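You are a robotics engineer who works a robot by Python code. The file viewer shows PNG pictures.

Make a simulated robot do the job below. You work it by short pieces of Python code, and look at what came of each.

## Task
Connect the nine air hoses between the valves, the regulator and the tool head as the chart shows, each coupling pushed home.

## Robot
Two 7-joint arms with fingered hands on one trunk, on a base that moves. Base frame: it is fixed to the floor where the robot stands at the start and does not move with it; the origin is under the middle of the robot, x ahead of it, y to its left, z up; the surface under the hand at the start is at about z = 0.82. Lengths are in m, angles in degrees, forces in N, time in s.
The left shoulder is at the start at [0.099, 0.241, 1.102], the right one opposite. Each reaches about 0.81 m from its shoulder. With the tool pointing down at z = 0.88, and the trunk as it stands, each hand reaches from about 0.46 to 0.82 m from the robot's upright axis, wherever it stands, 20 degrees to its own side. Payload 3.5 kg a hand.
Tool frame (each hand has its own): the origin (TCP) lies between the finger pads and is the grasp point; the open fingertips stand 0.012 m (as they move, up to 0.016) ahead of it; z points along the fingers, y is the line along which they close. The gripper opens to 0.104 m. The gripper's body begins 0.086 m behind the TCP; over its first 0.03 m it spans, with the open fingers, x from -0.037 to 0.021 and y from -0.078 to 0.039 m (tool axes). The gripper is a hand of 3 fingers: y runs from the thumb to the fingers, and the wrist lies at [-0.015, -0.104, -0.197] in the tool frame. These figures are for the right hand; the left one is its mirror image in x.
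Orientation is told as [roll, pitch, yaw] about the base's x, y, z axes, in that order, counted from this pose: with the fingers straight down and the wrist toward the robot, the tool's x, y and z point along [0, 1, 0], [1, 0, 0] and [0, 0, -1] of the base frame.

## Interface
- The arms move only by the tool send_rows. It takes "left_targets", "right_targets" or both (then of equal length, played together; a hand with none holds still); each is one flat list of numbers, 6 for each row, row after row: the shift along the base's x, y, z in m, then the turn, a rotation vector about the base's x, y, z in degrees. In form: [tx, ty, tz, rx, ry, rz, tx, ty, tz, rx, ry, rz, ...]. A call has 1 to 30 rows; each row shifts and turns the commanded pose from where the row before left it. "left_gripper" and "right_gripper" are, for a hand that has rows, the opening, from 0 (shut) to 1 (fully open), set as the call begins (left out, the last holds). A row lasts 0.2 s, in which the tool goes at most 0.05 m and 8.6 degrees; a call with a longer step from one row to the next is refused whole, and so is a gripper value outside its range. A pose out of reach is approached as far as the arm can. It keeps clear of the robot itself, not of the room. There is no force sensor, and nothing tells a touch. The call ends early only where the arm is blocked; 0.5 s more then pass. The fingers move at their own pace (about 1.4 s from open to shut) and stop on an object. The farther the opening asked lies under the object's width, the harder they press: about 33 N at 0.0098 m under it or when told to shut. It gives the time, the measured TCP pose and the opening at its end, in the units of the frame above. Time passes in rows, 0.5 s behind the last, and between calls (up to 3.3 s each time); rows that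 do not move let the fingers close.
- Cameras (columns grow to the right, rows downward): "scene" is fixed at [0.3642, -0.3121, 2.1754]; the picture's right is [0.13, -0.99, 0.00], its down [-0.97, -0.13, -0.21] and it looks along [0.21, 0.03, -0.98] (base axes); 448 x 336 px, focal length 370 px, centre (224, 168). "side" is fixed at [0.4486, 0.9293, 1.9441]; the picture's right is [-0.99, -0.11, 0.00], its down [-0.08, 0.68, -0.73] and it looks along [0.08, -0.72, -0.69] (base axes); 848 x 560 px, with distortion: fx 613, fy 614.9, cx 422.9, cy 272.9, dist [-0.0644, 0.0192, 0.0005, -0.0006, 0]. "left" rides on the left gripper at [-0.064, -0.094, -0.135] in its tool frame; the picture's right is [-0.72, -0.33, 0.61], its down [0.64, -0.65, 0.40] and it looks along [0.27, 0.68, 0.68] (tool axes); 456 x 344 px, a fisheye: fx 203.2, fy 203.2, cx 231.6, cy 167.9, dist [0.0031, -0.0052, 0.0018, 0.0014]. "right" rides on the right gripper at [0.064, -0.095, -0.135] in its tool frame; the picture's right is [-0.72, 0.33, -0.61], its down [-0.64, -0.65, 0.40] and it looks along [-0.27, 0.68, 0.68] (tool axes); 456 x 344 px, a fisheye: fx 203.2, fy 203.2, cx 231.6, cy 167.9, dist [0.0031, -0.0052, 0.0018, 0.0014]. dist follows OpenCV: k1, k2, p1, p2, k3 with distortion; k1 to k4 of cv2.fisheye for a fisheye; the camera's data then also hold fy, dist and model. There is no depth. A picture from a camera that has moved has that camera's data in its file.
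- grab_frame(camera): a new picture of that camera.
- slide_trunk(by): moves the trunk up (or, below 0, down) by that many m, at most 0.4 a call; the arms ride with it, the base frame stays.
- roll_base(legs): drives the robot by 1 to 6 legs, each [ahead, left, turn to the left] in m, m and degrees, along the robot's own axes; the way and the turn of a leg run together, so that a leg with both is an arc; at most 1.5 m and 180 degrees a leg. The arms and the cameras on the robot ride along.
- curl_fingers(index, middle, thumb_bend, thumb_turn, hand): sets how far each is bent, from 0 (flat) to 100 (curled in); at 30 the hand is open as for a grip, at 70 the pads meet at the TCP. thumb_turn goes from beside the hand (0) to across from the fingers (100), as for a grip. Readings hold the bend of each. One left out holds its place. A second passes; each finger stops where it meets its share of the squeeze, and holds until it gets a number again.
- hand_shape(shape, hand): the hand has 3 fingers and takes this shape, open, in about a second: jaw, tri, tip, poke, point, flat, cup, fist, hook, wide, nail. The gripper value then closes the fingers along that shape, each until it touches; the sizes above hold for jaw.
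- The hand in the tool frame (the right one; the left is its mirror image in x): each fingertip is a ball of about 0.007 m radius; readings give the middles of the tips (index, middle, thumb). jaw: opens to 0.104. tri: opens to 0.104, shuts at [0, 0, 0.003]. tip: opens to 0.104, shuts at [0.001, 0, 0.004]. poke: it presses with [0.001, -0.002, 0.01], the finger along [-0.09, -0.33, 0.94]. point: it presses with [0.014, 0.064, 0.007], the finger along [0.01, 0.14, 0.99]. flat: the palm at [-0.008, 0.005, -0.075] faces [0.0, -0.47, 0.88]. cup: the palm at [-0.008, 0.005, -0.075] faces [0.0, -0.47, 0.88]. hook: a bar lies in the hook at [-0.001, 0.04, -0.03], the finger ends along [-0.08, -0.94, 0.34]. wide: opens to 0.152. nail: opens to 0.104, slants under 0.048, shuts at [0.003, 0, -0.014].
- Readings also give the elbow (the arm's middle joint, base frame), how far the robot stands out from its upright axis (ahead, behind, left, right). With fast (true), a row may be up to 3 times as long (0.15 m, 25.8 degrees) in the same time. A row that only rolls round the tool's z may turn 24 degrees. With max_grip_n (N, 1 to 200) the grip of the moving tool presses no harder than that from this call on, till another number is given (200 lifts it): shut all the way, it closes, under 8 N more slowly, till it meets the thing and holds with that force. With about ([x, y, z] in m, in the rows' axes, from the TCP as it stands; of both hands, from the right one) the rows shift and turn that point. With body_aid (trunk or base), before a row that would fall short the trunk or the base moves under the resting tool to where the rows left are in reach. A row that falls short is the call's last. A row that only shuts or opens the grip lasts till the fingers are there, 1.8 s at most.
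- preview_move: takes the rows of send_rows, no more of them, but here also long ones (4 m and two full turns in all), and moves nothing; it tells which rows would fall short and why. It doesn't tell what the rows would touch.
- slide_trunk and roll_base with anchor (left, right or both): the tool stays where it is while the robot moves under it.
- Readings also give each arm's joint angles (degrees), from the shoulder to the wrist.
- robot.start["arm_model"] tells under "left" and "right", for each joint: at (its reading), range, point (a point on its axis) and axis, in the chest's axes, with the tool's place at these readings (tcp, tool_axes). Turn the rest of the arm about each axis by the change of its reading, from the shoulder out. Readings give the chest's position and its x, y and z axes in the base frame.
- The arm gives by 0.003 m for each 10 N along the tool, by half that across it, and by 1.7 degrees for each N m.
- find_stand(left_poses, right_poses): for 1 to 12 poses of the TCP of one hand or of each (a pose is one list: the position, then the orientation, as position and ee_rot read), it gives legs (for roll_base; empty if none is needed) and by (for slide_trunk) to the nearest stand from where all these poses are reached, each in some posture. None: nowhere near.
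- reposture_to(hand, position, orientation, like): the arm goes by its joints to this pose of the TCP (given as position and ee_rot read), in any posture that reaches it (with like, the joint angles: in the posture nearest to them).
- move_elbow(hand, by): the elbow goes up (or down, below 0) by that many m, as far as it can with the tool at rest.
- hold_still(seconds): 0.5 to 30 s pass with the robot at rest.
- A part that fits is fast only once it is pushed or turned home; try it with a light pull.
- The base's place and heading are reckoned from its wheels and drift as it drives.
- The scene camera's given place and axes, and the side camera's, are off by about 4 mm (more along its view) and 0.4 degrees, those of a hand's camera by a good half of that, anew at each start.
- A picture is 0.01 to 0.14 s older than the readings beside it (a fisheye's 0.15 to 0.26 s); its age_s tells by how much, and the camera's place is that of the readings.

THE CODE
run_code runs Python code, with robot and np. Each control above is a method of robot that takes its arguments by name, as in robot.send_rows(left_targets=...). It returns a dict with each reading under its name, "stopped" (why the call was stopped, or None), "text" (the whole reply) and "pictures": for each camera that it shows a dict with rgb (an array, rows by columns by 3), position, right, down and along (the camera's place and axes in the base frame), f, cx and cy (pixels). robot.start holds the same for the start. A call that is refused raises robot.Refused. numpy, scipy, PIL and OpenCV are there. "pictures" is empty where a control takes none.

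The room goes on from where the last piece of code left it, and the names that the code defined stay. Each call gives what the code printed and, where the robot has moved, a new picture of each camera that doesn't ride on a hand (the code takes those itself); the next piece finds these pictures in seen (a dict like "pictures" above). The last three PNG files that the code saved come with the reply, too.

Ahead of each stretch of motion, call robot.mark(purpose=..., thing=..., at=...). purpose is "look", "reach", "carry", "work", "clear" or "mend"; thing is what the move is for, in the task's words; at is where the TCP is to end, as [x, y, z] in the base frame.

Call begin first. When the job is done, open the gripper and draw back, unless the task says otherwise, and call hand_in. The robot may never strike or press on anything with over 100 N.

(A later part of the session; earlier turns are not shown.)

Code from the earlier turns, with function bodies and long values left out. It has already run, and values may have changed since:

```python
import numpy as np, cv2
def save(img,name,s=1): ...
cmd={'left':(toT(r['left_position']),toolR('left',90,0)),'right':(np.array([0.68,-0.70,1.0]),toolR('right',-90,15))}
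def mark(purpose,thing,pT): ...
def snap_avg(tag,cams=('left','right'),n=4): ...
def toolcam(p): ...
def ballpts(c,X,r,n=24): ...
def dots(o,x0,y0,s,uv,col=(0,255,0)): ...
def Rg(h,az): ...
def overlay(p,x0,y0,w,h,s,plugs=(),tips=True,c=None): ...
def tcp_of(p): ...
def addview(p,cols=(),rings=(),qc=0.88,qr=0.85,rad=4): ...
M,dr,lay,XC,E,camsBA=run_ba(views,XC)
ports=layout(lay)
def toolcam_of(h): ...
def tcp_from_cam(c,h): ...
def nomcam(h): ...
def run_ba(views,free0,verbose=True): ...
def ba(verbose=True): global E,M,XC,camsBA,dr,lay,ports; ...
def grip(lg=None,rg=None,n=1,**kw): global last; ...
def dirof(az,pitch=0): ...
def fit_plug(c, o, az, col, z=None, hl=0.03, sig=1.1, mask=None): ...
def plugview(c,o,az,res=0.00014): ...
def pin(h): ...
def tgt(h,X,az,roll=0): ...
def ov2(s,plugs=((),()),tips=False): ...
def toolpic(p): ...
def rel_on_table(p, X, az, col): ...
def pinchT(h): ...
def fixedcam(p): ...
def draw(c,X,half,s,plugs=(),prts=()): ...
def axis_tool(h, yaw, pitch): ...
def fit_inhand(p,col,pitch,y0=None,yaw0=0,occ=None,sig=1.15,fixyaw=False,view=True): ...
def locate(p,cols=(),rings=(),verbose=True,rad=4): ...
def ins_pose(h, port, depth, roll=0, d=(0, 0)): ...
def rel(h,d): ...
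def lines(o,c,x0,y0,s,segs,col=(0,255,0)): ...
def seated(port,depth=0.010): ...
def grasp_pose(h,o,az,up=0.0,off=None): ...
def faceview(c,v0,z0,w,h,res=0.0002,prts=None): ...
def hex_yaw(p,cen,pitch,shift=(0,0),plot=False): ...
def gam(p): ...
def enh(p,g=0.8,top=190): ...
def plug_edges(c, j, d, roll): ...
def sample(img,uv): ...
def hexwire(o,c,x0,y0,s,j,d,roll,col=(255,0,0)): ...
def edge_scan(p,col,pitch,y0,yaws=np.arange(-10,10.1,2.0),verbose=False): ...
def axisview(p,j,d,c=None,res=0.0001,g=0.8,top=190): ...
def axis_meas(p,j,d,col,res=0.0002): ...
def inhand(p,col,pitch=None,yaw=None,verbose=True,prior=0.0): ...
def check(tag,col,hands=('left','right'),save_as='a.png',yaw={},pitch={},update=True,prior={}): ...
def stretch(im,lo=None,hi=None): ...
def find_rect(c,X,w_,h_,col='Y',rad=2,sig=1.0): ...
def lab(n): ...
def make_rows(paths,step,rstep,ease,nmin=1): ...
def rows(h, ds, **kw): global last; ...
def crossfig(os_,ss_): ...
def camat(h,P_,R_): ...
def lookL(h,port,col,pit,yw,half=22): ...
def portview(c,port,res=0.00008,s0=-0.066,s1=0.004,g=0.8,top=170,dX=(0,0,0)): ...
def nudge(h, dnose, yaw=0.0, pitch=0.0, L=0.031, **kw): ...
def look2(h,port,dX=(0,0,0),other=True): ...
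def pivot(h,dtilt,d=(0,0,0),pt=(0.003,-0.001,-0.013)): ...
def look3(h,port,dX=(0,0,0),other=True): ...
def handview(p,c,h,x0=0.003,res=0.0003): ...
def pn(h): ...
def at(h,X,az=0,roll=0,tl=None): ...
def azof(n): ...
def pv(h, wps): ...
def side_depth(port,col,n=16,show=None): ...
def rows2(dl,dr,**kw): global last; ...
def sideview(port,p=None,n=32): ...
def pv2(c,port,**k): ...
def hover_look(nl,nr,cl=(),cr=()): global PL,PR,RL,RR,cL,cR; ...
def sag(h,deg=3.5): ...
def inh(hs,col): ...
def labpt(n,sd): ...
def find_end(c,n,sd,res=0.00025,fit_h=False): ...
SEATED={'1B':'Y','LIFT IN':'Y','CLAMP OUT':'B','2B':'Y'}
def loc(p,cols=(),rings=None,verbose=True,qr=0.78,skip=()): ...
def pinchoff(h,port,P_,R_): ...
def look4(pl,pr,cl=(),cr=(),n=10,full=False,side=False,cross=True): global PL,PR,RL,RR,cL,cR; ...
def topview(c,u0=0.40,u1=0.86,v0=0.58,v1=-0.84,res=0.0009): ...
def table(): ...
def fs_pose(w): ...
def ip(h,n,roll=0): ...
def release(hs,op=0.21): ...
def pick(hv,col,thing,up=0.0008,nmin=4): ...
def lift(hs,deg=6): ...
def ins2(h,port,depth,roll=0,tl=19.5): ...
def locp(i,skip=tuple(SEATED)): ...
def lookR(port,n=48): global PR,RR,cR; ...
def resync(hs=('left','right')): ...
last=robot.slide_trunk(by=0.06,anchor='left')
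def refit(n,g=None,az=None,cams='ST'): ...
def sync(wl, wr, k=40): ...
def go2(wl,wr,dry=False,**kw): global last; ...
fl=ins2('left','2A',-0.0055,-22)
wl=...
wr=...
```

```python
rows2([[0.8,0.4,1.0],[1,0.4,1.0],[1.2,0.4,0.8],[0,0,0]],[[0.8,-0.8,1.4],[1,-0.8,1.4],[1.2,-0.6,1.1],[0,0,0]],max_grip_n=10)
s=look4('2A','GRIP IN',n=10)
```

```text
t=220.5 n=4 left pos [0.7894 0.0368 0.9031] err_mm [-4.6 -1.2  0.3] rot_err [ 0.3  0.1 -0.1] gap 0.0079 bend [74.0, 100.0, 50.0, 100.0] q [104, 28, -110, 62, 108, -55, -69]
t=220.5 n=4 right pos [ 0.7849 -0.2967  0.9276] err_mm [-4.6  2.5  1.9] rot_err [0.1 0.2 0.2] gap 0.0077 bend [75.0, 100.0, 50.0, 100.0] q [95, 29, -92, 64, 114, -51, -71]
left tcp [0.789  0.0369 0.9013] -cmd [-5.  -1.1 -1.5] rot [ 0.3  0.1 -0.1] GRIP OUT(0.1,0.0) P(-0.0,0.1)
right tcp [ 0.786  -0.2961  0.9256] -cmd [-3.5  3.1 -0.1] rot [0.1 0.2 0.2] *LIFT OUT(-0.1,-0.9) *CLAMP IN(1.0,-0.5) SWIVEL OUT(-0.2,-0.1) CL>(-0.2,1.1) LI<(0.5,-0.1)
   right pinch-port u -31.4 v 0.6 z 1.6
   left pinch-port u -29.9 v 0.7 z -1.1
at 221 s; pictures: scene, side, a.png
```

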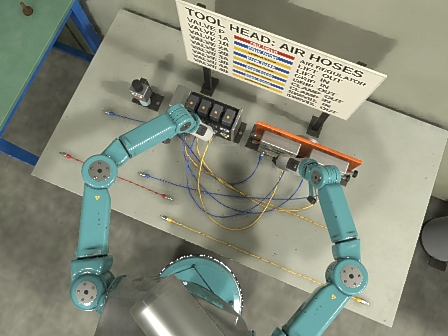

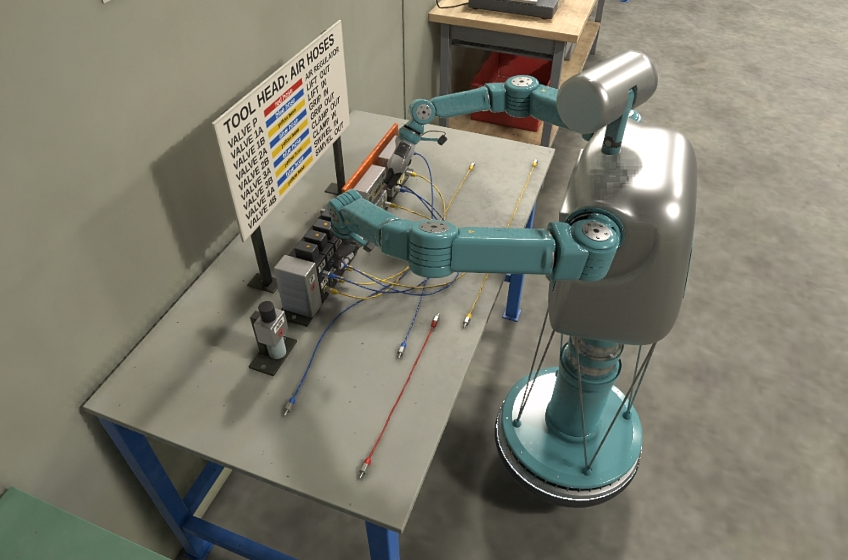

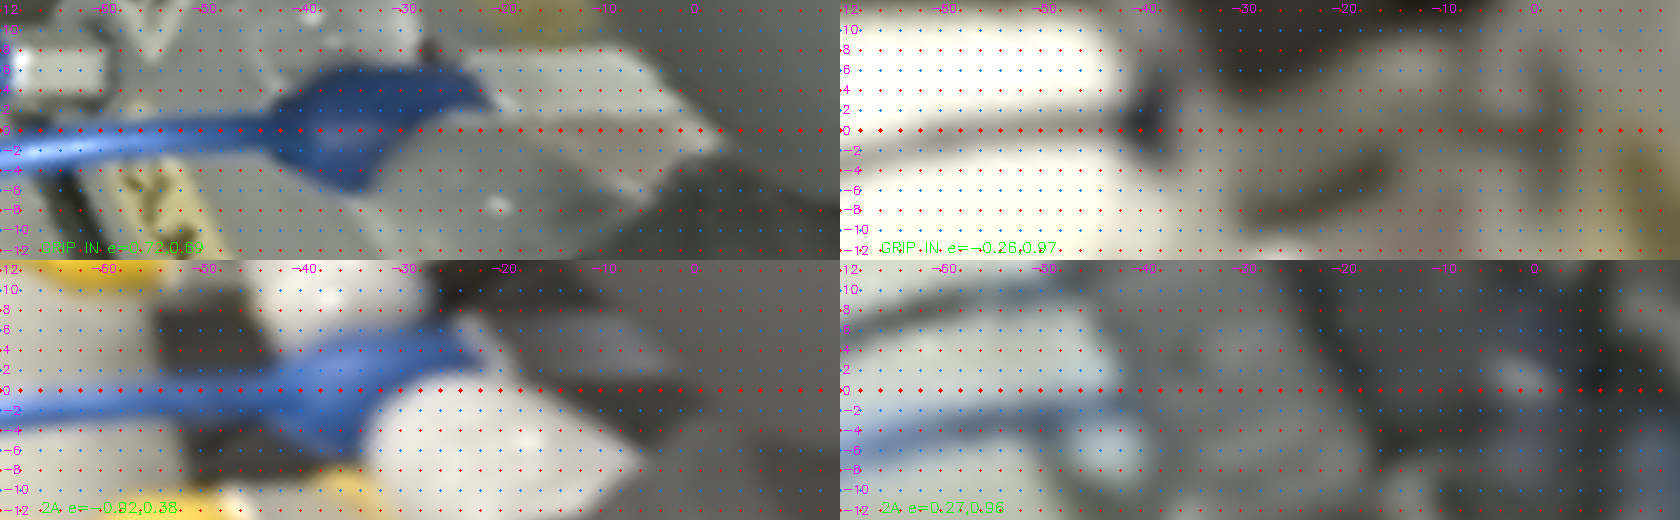

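```python
rows2([[2,0,0.5],[3,0.3,0.3],[3,0.4,0],[3,0.5,0],[2,0.4,0],[0,0,0]],None,max_grip_n=24)
s=look4('2A',None,n=8); import shutil; shutil.copy('a.png','b.png')
rows2([[-3,-0.6,0],[-3,-0.6,0],[0,0,0],[0,0,0],[0,0,0],[0,0,0],[0,0,0]],[[0,0,0],[2,0,0],[3,-0.3,-0.2],[3,-0.4,-0.2],[3,-0.4,0],[2.5,-0.3,0],[0,0,0]],max_grip_n=24)
s=look4('2A','GRIP IN',n=8)
```

```text
t=221.8 n=6 left pos [0.7967 0.037  0.901 ] err_mm [-10.3  -2.6  -2.6] rot_err [ 0.2  0.6 -0.5] gap 0.0076 bend [75.0, 100.0, 50.0, 100.0] q [103, 26, -108, 57, 109, -57, -72]
left tcp [0.7965 0.0367 0.9007] -cmd [-10.4  -3.   -2.9] rot [ 0.3  0.5 -0.5] GRIP OUT(0.1,-0.0) P(-0.1,0.0)
right tcp [ 0.7864 -0.2963  0.9257] -cmd [-3.   2.9  0. ] rot [ 0.1  0.  -0. ] *LIFT OUT(-0.3,-0.9) *CLAMP IN(0.9,-0.9) 4A(0.2,0.0) 4B(-0.1,0.1) SWIVEL OUT(-0.2,-0.2) CL>(-0.2,0.5) LI<(0.3,-0.2)
   left pinch-port u -22.3 v 0.5 z -1.6
t=223.3 n=7 left pos [0.7975 0.0378 0.9035] err_mm [-3.5 -0.6 -0.1] rot_err [ 0.2  0.2 -0.3] gap 0.0067 bend [74.0, 100.0, 50.0, 100.0] q [103, 26, -109, 59, 109, -56, -71]
t=223.3 n=7 right pos [ 0.795  -0.2956  0.9256] err_mm [-7.9  5.   0.3] rot_err [0.1 0.4 0.4] gap 0.0066 bend [75.0, 100.0, 50.0, 100.0] q [95, 27, -91, 59, 115, -53, -75]
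left tcp [0.7962 0.0372 0.9017] -cmd [-4.8 -1.2 -1.9] rot [ 0.3  0.2 -0.3] GRIP OUT(0.1,-0.1) P(0.0,0.0)
right tcp [ 0.7955 -0.2958  0.924 ] -cmd [-7.4  4.8 -1.3] rot [0.2 0.3 0.4] *LIFT OUT(-0.4,-0.8) *CLAMP IN(0.6,-0.8) 3A(0.7,-0.0) 4A(-0.2,0.1) SWIVEL OUT(-0.2,-0.2) CL>(-0.2,0.5) LI<(0.2,0.2)
   right pinch-port u -21.8 v 0.8 z 0.0
   left pinch-port u -22.7 v 1.0 z -0.7
at 223 s; pictures: scene, side, b.png, a.png
```

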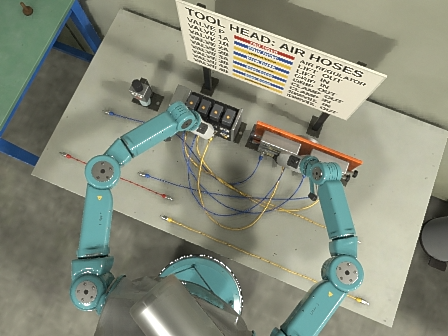

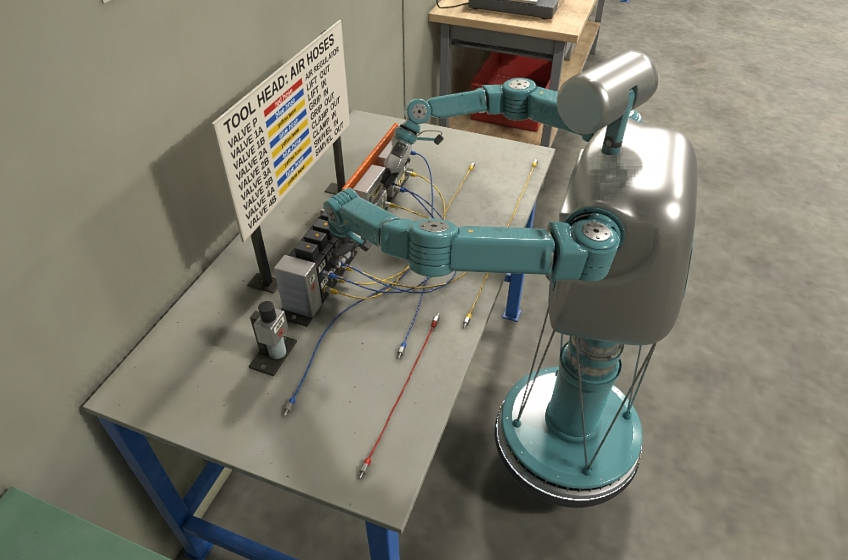

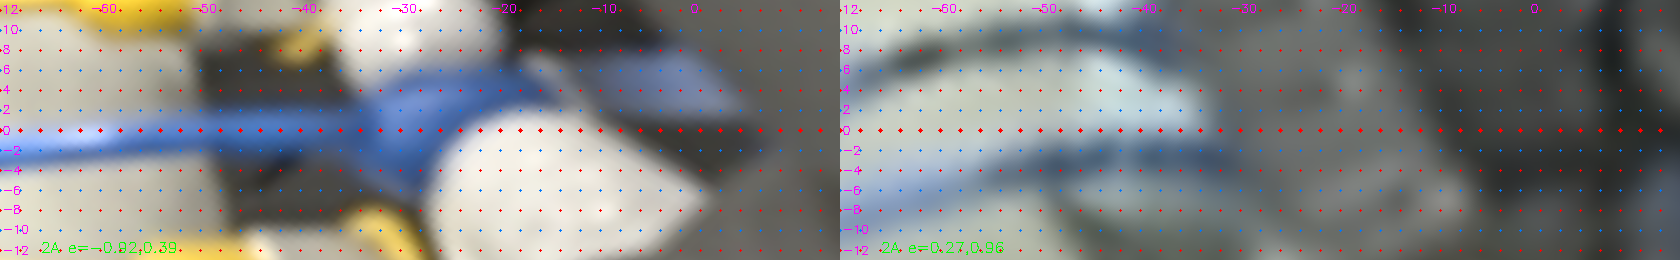

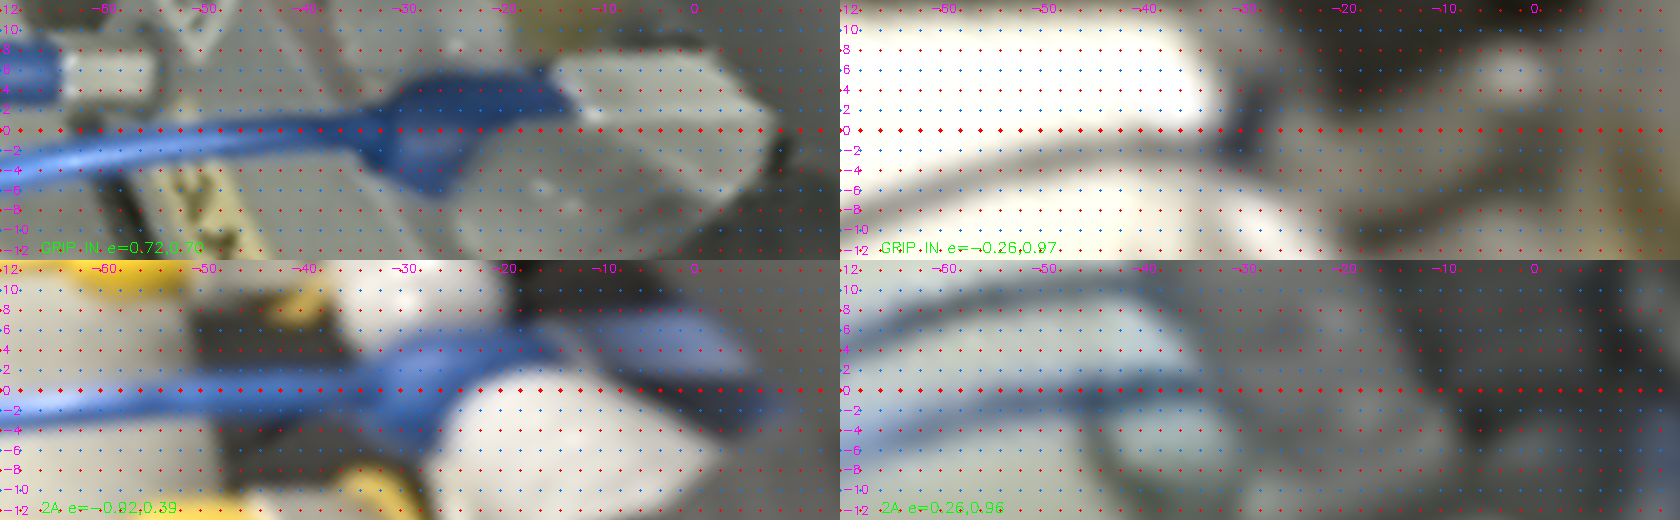

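```python
rows2([[-1.5,-0.3,0],[-2,-0.3,-0.3],[-2,-0.2,-0.3],[0,0,0]],[[-3.5,1.2,-0.2],[-3.5,1.2,0],[-2.8,0.6,0],[0,0,0]],max_grip_n=12)
s=look4('2A','GRIP IN',n=8)
st=table(); cS=fixedcam(st['side']); cT=fixedcam(st['scene'])
for n in('h9l','h9r','h3r','h5l','h1l','h6l','h6r'): refit(n)
```

```text
t=224.2 n=4 left pos [0.7944 0.0373 0.9029] err_mm [-1.  -0.3 -0.1] rot_err [ 0.1 -0.1  0.1] gap 0.0067 bend [74.0, 100.0, 50.0, 100.0] q [104, 27, -109, 61, 108, -55, -69]
t=224.2 n=4 right pos [ 0.7939 -0.295   0.9264] err_mm [0.8 2.6 1.3] rot_err [0.2 0.1 0.1] gap 0.006 bend [74.0, 100.0, 50.0, 100.0] q [96, 28, -93, 62, 116, -51, -73]
left tcp [0.7953 0.0375 0.9021] -cmd [-0.2 -0.1 -1. ] rot [ 0.3 -0.2 -0.1] *3B(-0.1,0.6) GRIP OUT(0.2,-0.2) P(-0.1,0.2)
right tcp [ 0.7953 -0.2955  0.9249] -cmd [ 2.1  2.1 -0.2] rot [ 0.1  0.  -0.1] *LIFT OUT(-0.3,-0.8) *CLAMP IN(0.8,-0.8) 4A(-0.0,0.1) SWIVEL OUT(-0.1,-0.1) CL>(-0.1,0.4) LI<(0.3,0.0)
   right pinch-port u -22.2 v 1.2 z 0.9
   left pinch-port u -23.6 v 1.3 z -0.4
h9l [0.4553 0.0122 0.8257] [(array([0.4553, 0.0129, 0.8257]), np.float64(89.6), np.float64(0.98)), (array([0.4555, 0.0115, 0.8257]), np.float64(89.5), np.float64(0.95))]
h9r [ 0.4514 -0.7013  0.8258] [(array([ 0.4516, -0.7021,  0.8258]), np.float64(-90.0), np.float64(0.97)), (array([ 0.4513, -0.7009,  0.8258]), np.float64(-91.0), np.float64(0.97))]
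h3r [ 0.6404 -0.6103  0.8257] [(array([ 0.6404, -0.6099,  0.8257]), np.float64(-91.4), np.float64(0.99)), (array([ 0.6128, -0.6315,  0.8257]), np.float64(-102.8), np.float64(0.21))]
h5l [0.572  0.156  0.8258] [(array([0.5717, 0.1552, 0.8258]), np.float64(95.0), np.float64(0.99)), (array([0.5724, 0.1558, 0.8258]), np.float64(94.5), np.float64(0.99))]
h1l [0.7418 0.3855 0.8257] [(array([0.7416, 0.3854, 0.8257]), np.float64(95.7), np.float64(0.99)), (array([0.742 , 0.3855, 0.8257]), np.float64(93.8), np.float64(0.99))]
h6l [0.5284 0.4601 0.8257] [(array([0.5284, 0.4604, 0.8257]), np.float64(91.0), np.float64(0.99)), (array([0.5282, 0.4596, 0.8257]), np.float64(91.5), np.float64(0.99))]
h6r [0.5274 0.0656 0.8257] [(array([0.5273, 0.0658, 0.8257]), np.float64(-88.6), np.float64(0.95)), (array([0.5267, 0.0658, 0.8257]), np.float64(-90.9), np.float64(0.98))]
at 224 s; pictures: scene, side, a.png, c.png
```

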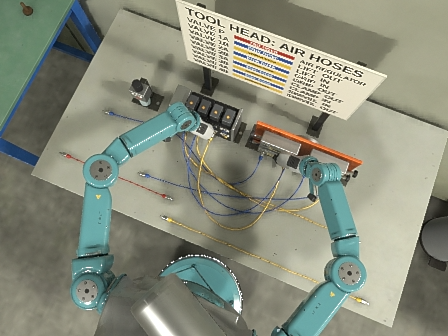

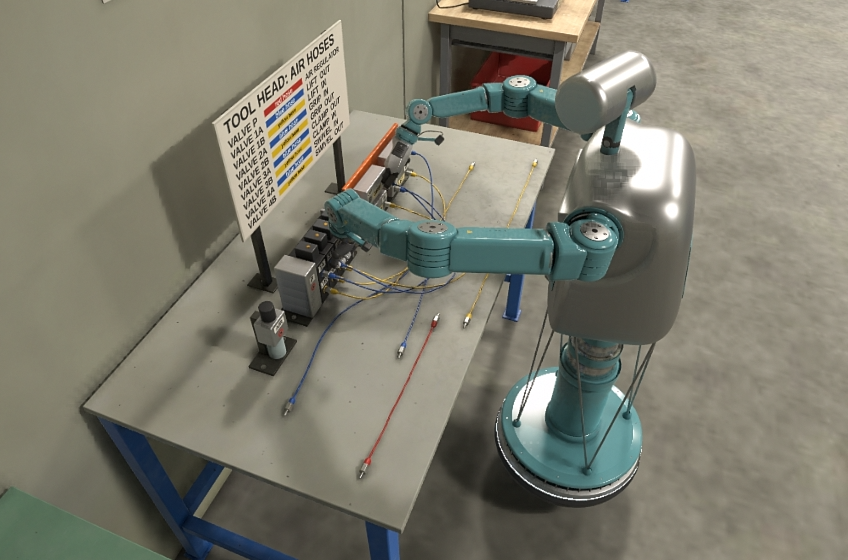

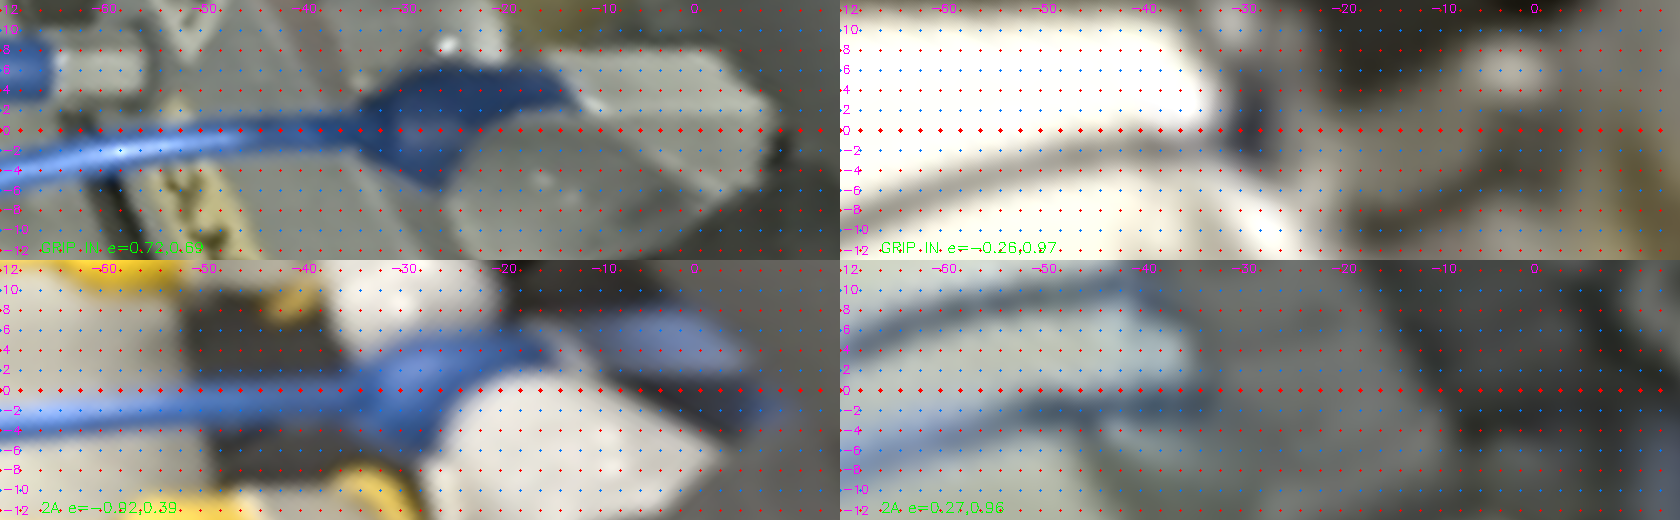

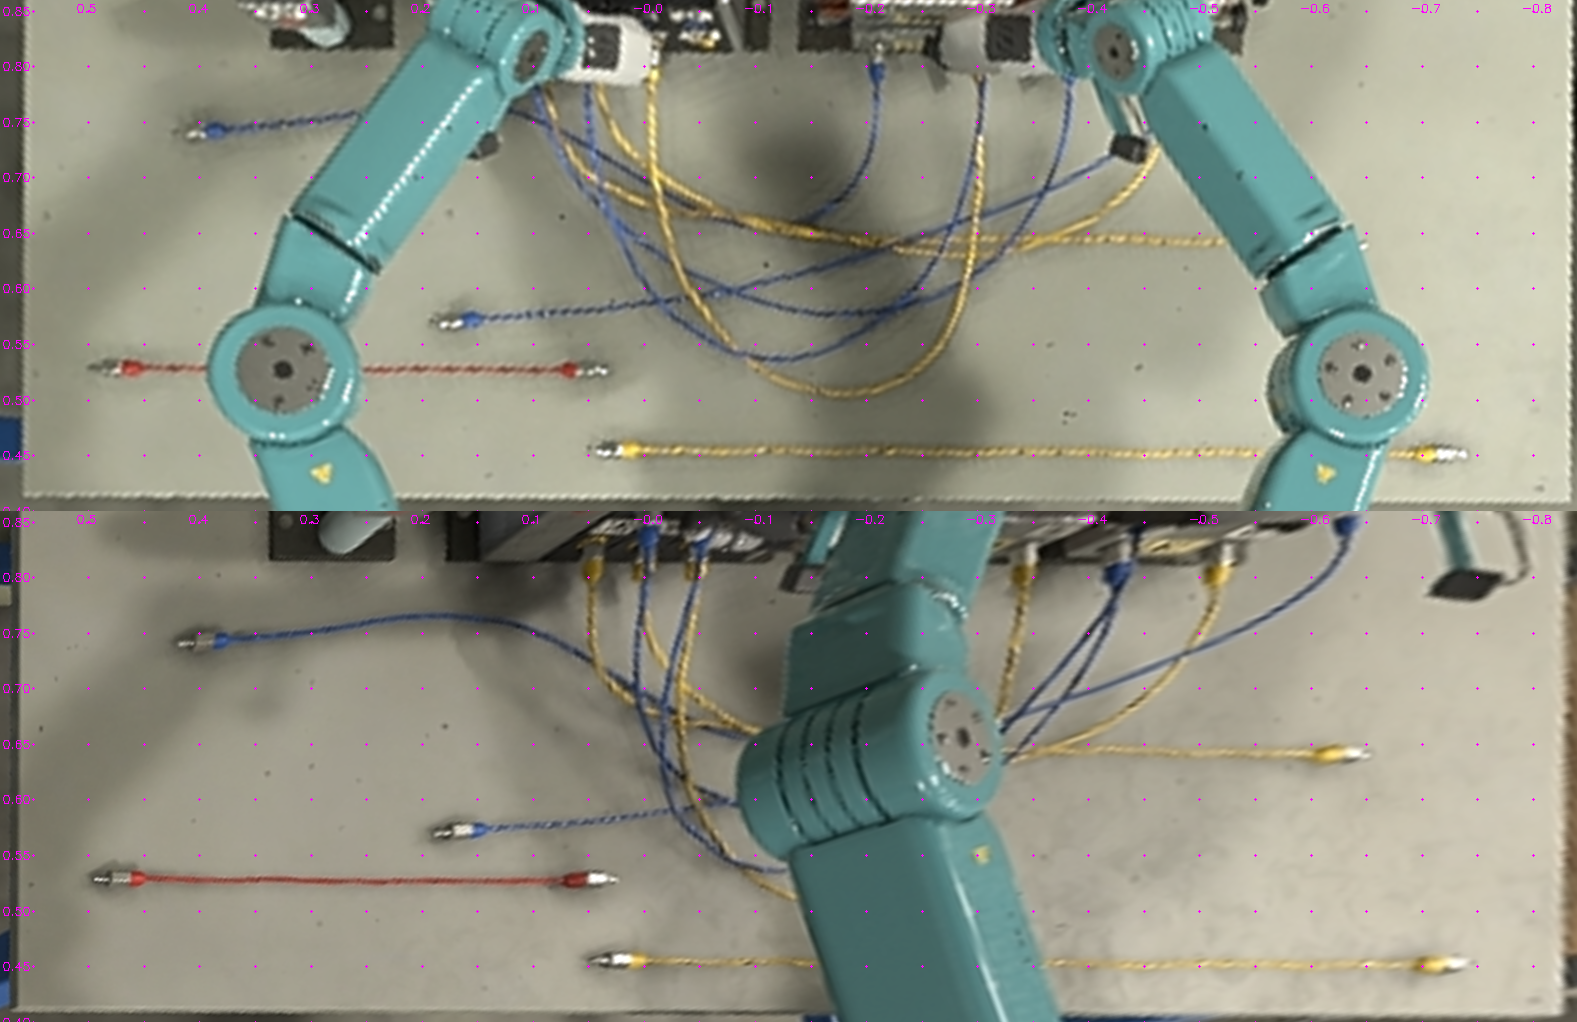

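```python
SEATED['2A']='B'; SEATED['GRIP IN']='B'
release(['left','right'],0.19)
pl=cmd['left']; pr=cmd['right']
gl=grasp_pose('left',XC['h9l'],azof('h9l'),up=0.03); l0=grasp_pose('left',XC['h9l'],azof('h9l'),up=0.0)
wl=[(pl[0]+[-0.018,-0.008,0.022],pl[1]),at('left',(0.68,0.02,0.95),20,-12,tl=21),at('left',(0.56,0.02,0.90),60,-4),gl]
print(pv('left',wl+[l0]))
gr=grasp_pose('right',XC['h3r'],azof('h3r'),up=0.03); r0=grasp_pose('right',XC['h3r'],azof('h3r'),up=0.0)
wr=[(pr[0]+[-0.02,0,0.022],pr[1]),at('right',(0.70,-0.37,0.965),-20,tl=21),at('right',(0.65,-0.53,0.92),-65),gr]
print(pv('right',wr+[r0]))
print(pv('left',[(pl[0]+[-0.03,-0.01,0.02],pl[1]),at('left',(0.72,-0.055,0.90),0,-22,tl=20),ip('left','4B',-22)]))
print(pv('left',[(pl[0]+[-0.03,-0.01,0.02],pl[1]),at('left',(0.72,-0.055,0.87),0,-22,tl=20),at('left',ports['4B']+[0.0,0,-0.045],0,-22,tl=20)]))
```

```text
t=225.3 n=3 left pos [0.7933 0.0368 0.9115] err_mm [-3.7 -0.8  1.5] rot_err [0.3 0.  0. ] gap 0.0204 bend [72.0, 96.0, 50.0, 100.0] q [104, 27, -108, 61, 108, -56, -69]
t=225.3 n=3 right pos [ 0.7917 -0.2958  0.9334] err_mm [-3.   1.8  1.3] rot_err [0.2 0.1 0.1] gap 0.019 bend [72.0, 97.0, 50.0, 100.0] q [96, 28, -93, 62, 116, -52, -72]
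left hand would fall short: row 4, 5 (row 4: joint 4 at its end (1 is at the shoulder); short by 0.08 m and 20.0 degrees; another posture of the arm reaches the last pose; with body_aid the robot looks for a place from which the rows are in reach)
left fingertips at the last pose, as now bent (base frame): [[0.459, -0.102, 0.827], [0.436, -0.102, 0.866], [0.425, -0.094, 0.828]]
every row is in reach
right fingertips at the last pose, as now bent (base frame): [[0.484, -0.755, 0.826], [0.466, -0.744, 0.867], [0.45, -0.745, 0.828]]
every row is in reach
left fingertips at the last pose, as now bent (base frame): [[0.751, -0.268, 0.855], [0.749, -0.262, 0.899], [0.759, -0.237, 0.869]]
every row is in reach
left fingertips at the last pose, as now bent (base frame): [[0.766, -0.272, 0.81], [0.764, -0.266, 0.854], [0.773, -0.241, 0.824]]
at 225 s; pictures: scene, side
```

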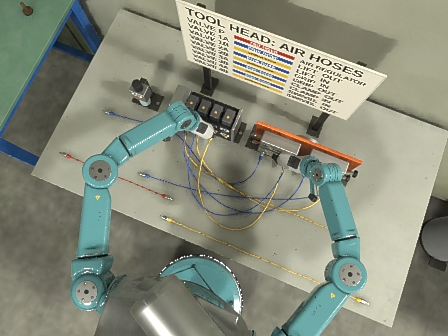

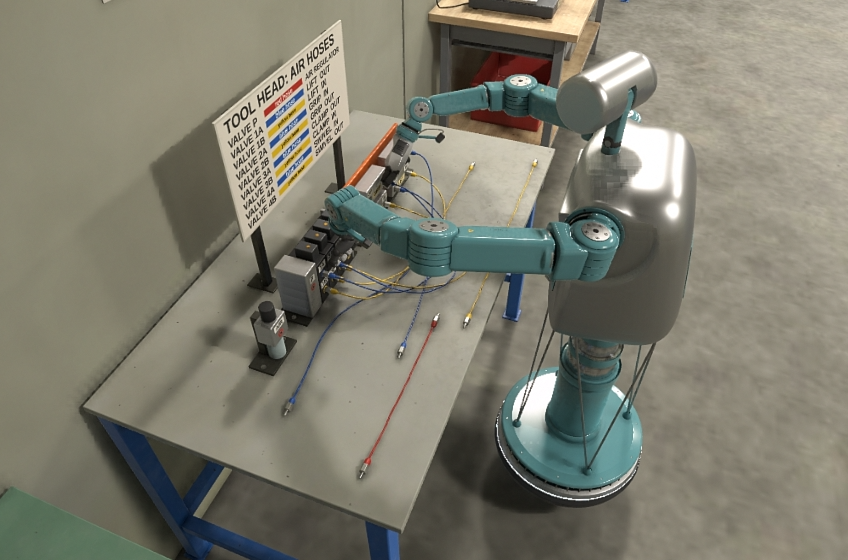

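```python
for dz in (0.04,0.05,0.06):
    sh=np.array([dz*0.37,0,-dz]); S_=lambda w:(w[0]+sh,w[1])
    print(dz,pv('left',[wl[0]]+[S_(w) for w in wl[1:]+[l0]]).split('\n')[0])
    print('  ',pv('left',[wl[0],S_(at('left',(0.72,-0.055,0.90),0,-22,tl=20)),S_(at('left',ports['4B']+[-0.01,0,0],0,-22,tl=20))]).split('\n')[0])
    print('  ',pv('right',[wr[0],S_(at('right',(0.72,-0.21,0.95),0,0,tl=20)),S_(at('right',ports['GRIP OUT']+[-0.01,0,0],0,0,tl=20))]).split('\n')[0])
```

```text
0.04 every row is in reach
   every row is in reach
   every row is in reach
0.05 every row is in reach
   left hand would fall short: row 3 (row 3: the arm is stretched; short by 0.003 m and 0.0 degrees; another posture of the arm reaches the last pose; with body_aid the robot looks for a place from which the rows are in reach)
   every row is in reach
0.06 every row is in reach
   left hand would fall short: row 3 (row 3: the arm is stretched; short by 0.009 m and 0.0 degrees; the last pose is in reach with the trunk moved by -0.1 m; with body_aid the robot looks for a place from which the rows are in reach)
   every row is in reach
at 225 s; pictures: scene, side
```

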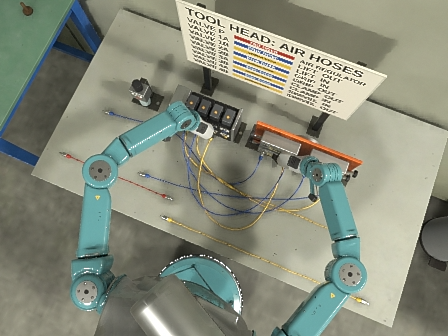

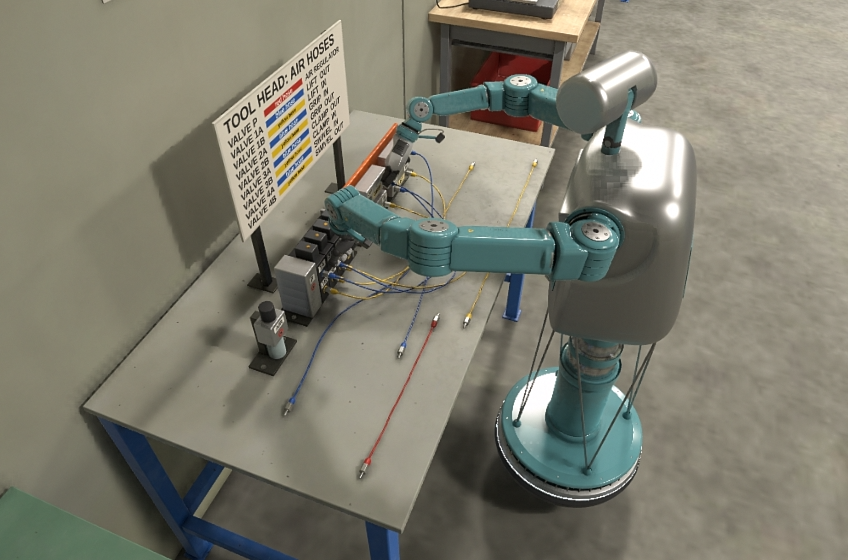

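```python
rows2([[-5,-3,8],[-12,-3,6]],[[-5,0,8],[-12,0,6]])
last=robot.slide_trunk(by=0.04); resync()
wl=[at('left',(0.68,0.02,0.955),20,-12,tl=21),at('left',(0.56,0.02,0.90),60,-4),gl]
wr=[at('right',(0.70,-0.38,0.975),-22,tl=21),at('right',(0.65,-0.53,0.92),-65),gr]
print(pv('left',wl+[l0]).split('\n')[0])
mark('reach','yellow hose plugs for 4B and GRIP OUT',gl[0])
go2(wl,wr,left_gripper=0.22,right_gripper=0.22)
hv=hover_look('h9l','h3r',('h6r','h5l'),('h9r',))
save(np.hstack([side_depth('2A','B'),side_depth('GRIP IN','B')]),'c.png')
```

```text
t=226.3 n=2 left pos [0.7791 0.0319 0.9265] err_mm [-0.9  0.3  2.5] rot_err [ 0.1 -0.1  0. ] gap 0.0197 bend [72.0, 93.0, 50.0, 100.0] q [109, 30, -111, 69, 108, -56, -65]
t=226.3 n=2 right pos [ 0.7762 -0.2965  0.9474] err_mm [-1.4  1.2  1.3] rot_err [0.2 0.1 0.1] gap 0.0205 bend [72.0, 93.0, 50.0, 100.0] q [99, 32, -94, 69, 114, -51, -68]
left shift [-2.4  0.1 40.7] rot [-0.2 -0.1 -0.2] [81.5, 26.3, -63.0, 63.4, 73.4, -78.7, -67.5]
right shift [-2.2  0.3 39.3] rot [ 0.1  0.2 -0. ] [75.2, 22.9, -49.8, 63.9, 81.3, -73.0, -67.3]
[0.1342, -0.2119, 1.2058] [[0.961, -0.2456, -0.1271], [0.2476, 0.9689, 0.0], [0.1231, -0.0315, 0.9919]] [-0.3, 0.454] None
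every row is in reach
17 rows every row is in reach | max [(np.float64(0.03), np.float64(6.3)), (np.float64(0.035), np.float64(6.3))]
t=231.4 n=17 left pos [0.455  0.0215 0.8455] err_mm [-0.5 -0.6  1.9] rot_err [-0.1  0.2 -0.1] gap 0.0226 bend [72.0, 93.0, 50.0, 100.0] q [15, 31, -56, 141, -21, -114, 42]
t=231.4 n=17 right pos [ 0.6389 -0.6203  0.8466] err_mm [-1.3 -0.8  3.1] rot_err [0.2 0.1 0.3] gap 0.0231 bend [72.0, 93.0, 50.0, 100.0] q [30, 62, -37, 104, 24, -65, 34]
left tcp [0.4541 0.0213 0.8444] -cmd [-1.4 -0.8  0.8] rot [-0.   0.2 -0. ] 4B(0.1,-0.0) P(-0.2,-0.0)
right tcp [ 0.6393 -0.62    0.845 ] -cmd [-0.9 -0.5  1.6] rot [0.2 0.1 0.3] *LIFT IN(-0.2,-0.2)
h9l [0.4561 0.0143 0.8257] moved [0.6 2.1 0. ] az 87.3 q 0.95
h3r [ 0.641  -0.6103  0.8257] moved [ 0.6 -0.4  0. ] az -89.2 q 0.93
2A side depth 13.2 res 0.06 q 0.38
GRIP IN side depth 13.4 res 0.22 q 0.36
at 231 s; pictures: scene, side, b.png, a.png, c.png
```

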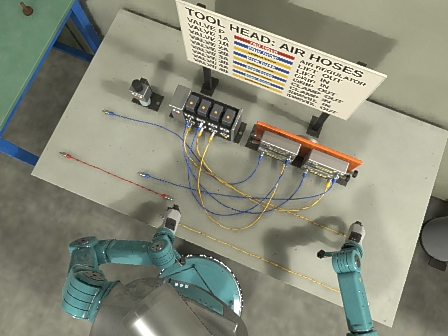

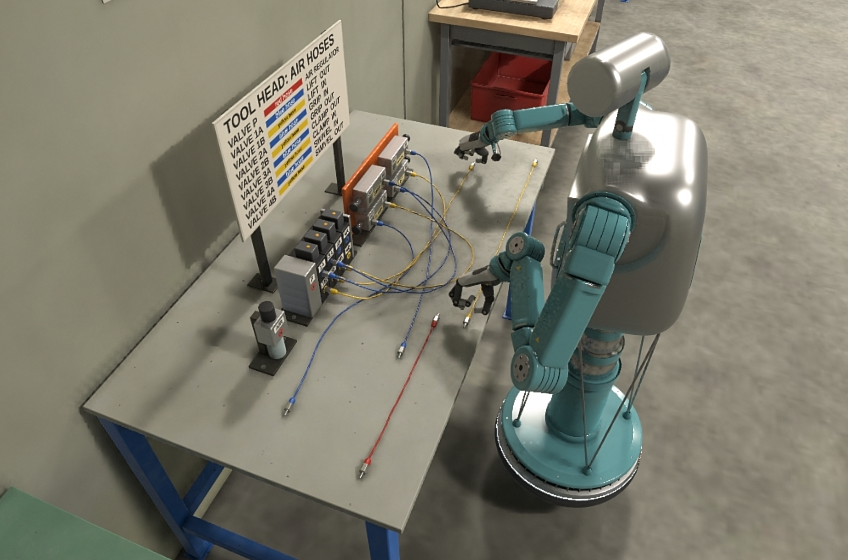

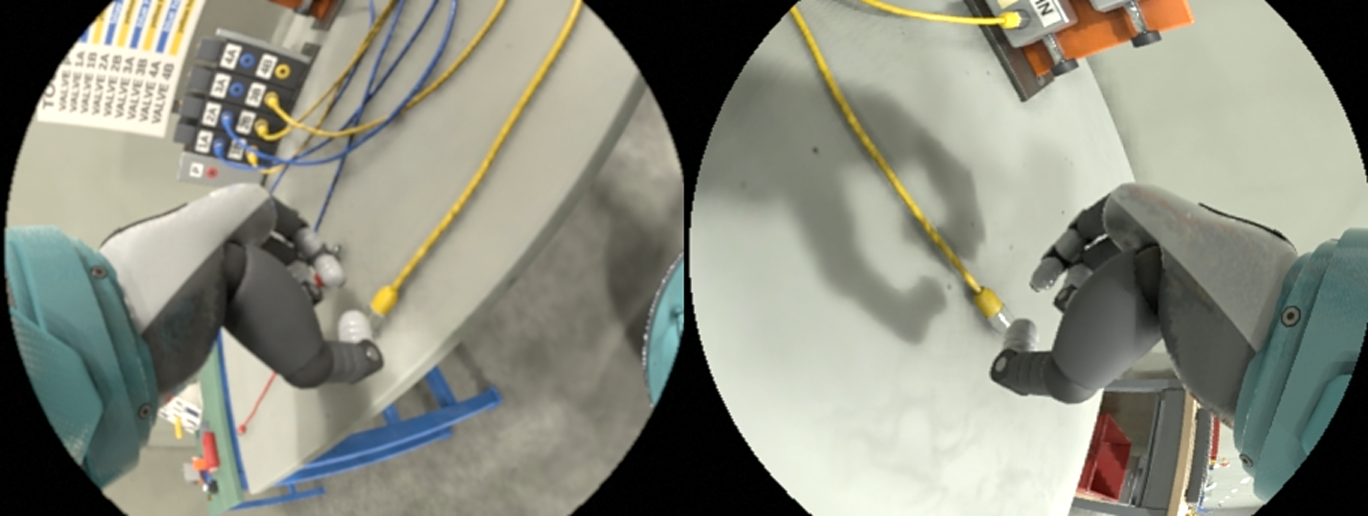

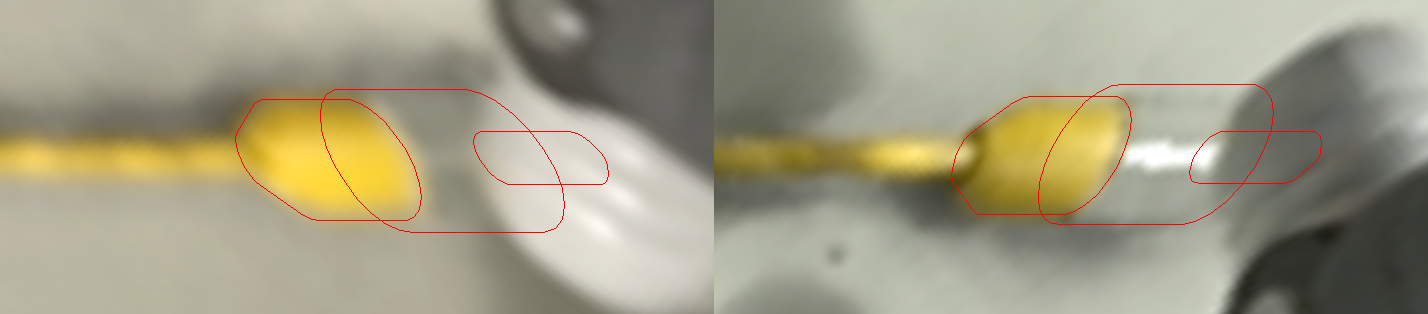

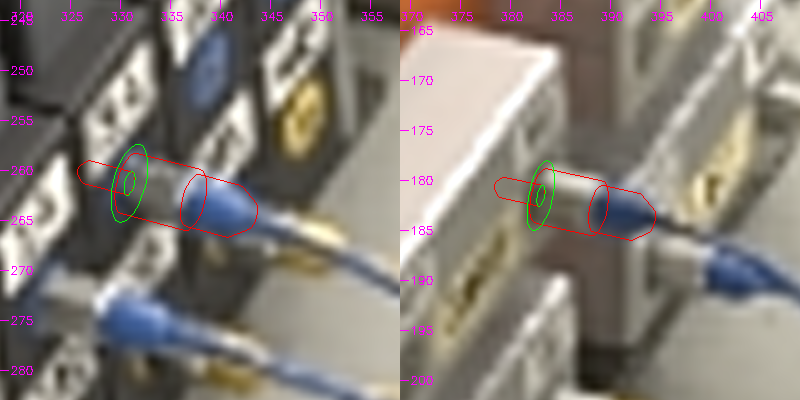

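```python
o,az,off=hv['left']; hv['left']=(o-[0,0.0005,0],88.5,off)
o,az,off=hv['right']; hv['right']=(o,-90.3,off)
pick(hv,'Y','yellow hose plugs for 4B and GRIP OUT')
print(last['left_elbow'],last['right_elbow'])
```

```text
t=234.1 n=0 left pos [0.4555 0.0242 0.816 ] err_mm [-2.2 -0.2  2. ] rot_err [-0.1 -0.2  0.4] gap 0.0104 bend [74.0, 97.0, 50.0, 100.0] q [12, 33, -57, 136, -22, -106, 45]
t=234.1 n=0 right pos [ 0.6415 -0.6172  0.8163] err_mm [-0.3  2.2  2.8] rot_err [ 0.2 -0.1  0. ] gap 0.0097 bend [74.0, 96.0, 50.0, 100.0] q [28, 60, -39, 100, 21, -61, 34]
   tips [[-0.0028, 0.0108, -0.0143], [0.0088, -0.0037, -0.0537], [-0.0029, -0.0135, -0.0156]]
   tips [[0.0032, 0.011, -0.0143], [-0.0092, -0.0041, -0.0522], [0.0033, -0.0131, -0.0164]]
   left off [-1.3  0.  -1.2] y0 -1.3 | hose t 0.2 0.5 sil -7.6 (0.18) | yaw hose 2.8 long -0.4 -> 0.2 q 0.95
left [ 0.0008 -0.0013 -0.0135] [0.9205 0.0035 0.3907] [[-0.0028, 0.0108, -0.0143], [0.0088, -0.0037, -0.0537], [-0.0029, -0.0135, -0.0156]]
   right off [-1.2  0.   2.4] y0 -1.0 | hose t 0.3 0.1 sil -8.0 (0.11) | yaw hose -1.5 long 1.0 -> 0.4 q 0.96
right [-0.0033 -0.001  -0.01  ] [-0.9272  0.0066  0.3746] [[0.0032, 0.011, -0.0143], [-0.0092, -0.0041, -0.0522], [0.0033, -0.0131, -0.0164]]
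[0.2851, 0.146, 0.9377] [0.114, -0.7131, 1.0583]
at 234 s; pictures: scene, side, c.png
```

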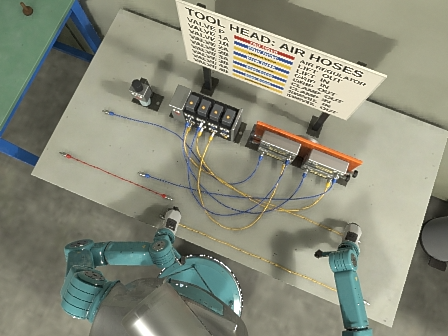

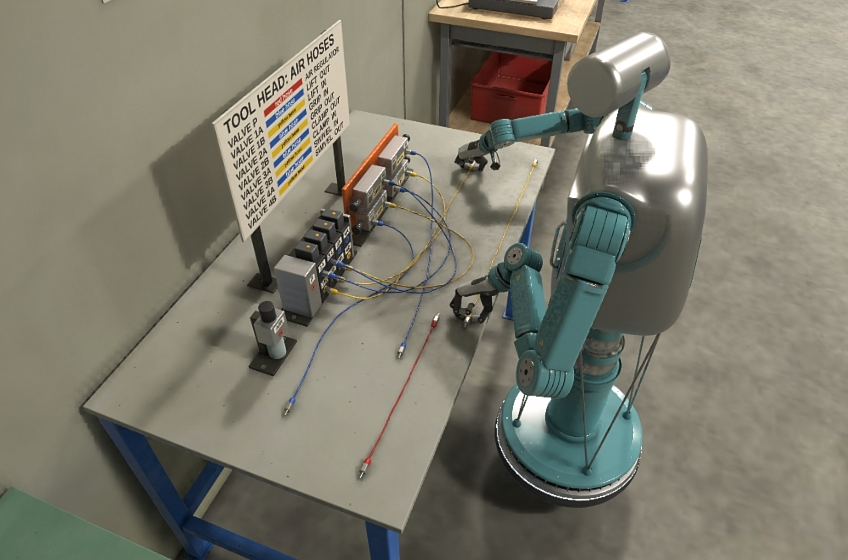

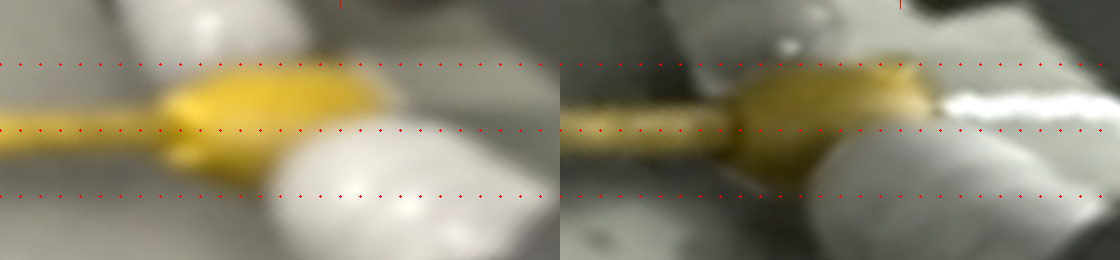

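```python
wl=[at('left',(0.485,0.0,0.885),83),at('left',(0.56,-0.03,0.965),60,-3),at('left',(0.63,-0.05,0.975),32,-12,tl=21),at('left',(0.69,-0.057,0.955),10,-19,tl=20)]
wr=[at('right',(0.595,-0.59,0.87),-95),at('right',(0.545,-0.50,0.92),-85),at('right',(0.56,-0.38,0.98),-55),at('right',(0.635,-0.27,1.00),-20,tl=21)]
go2(wl,wr,dry=True)
mark('carry','yellow hose plugs to 4B and GRIP OUT',wl[-1][0])
rows2([[0,-0.5,6],[0,-0.5,8],[1,-1,8]],[[0,0.5,6],[0,1,8],[-1,1,8]],max_grip_n=9)
assert all(0.005<last[h+'_finger_gap'] for h in ('left','right'))
sag('left',7); sag('right',8)
go2(wl,wr,max_grip_n=12)
s=snap_avg('chk',('left','right'),n=6); save(np.hstack([enh(s['left'])['rgb'],enh(s['right'])['rgb']]),'b.png',1.8)
st=table()
```

```text
18 rows every row is in reach | max [(np.float64(0.036), np.float64(6.4)), (np.float64(0.034), np.float64(6.4))]
every row is in reach
left fingertips at the last pose, as now bent (base frame): [[0.652, -0.238, 0.953], [0.65, -0.237, 0.997], [0.653, -0.216, 0.963]]
right fingertips at the last pose, as now bent (base frame): [[0.555, -0.408, 1.004], [0.544, -0.419, 1.044], [0.541, -0.427, 1.006]]
span [0.67  0.658 0.631 0.602 0.566 0.528 0.493 0.461 0.43  0.399 0.371 0.346 0.323 0.3   0.278 0.257 0.243 0.234 0.229]
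t=235.2 n=3 left pos [0.4566 0.0215 0.8366] err_mm [-2.  -0.9  0.6] rot_err [0.  0.1 0.4] gap 0.009 bend [74.0, 99.0, 50.0, 100.0] q [14, 32, -56, 139, -22, -111, 42]
t=235.2 n=3 right pos [ 0.6418 -0.617   0.8377] err_mm [ 1.  -0.2  2.2] rot_err [ 0.2 -0.   0. ] gap 0.007 bend [74.0, 99.0, 50.0, 100.0] q [31, 62, -40, 103, 24, -64, 34]
17 rows every row is in reach | max [(np.float64(0.038), np.float64(6.6)), (np.float64(0.035), np.float64(6.6))]
t=239.0 n=17 left pos [ 0.6956 -0.0538  0.9459] err_mm [-1.5 -0.4  1.4] rot_err [ 0.4 -0.3  0.2] gap 0.0078 bend [74.0, 100.0, 50.0, 100.0] q [60, 18, -42, 92, 46, -94, -44]
t=239.0 n=17 right pos [ 0.6426 -0.2693  0.9906] err_mm [-0.2  2.2  1.2] rot_err [0.2 0.2 0. ] gap 0.0077 bend [74.0, 100.0, 50.0, 100.0] q [60, 34, -48, 116, 55, -78, -14]
at 239 s; pictures: scene, side, b.png, c.png
```

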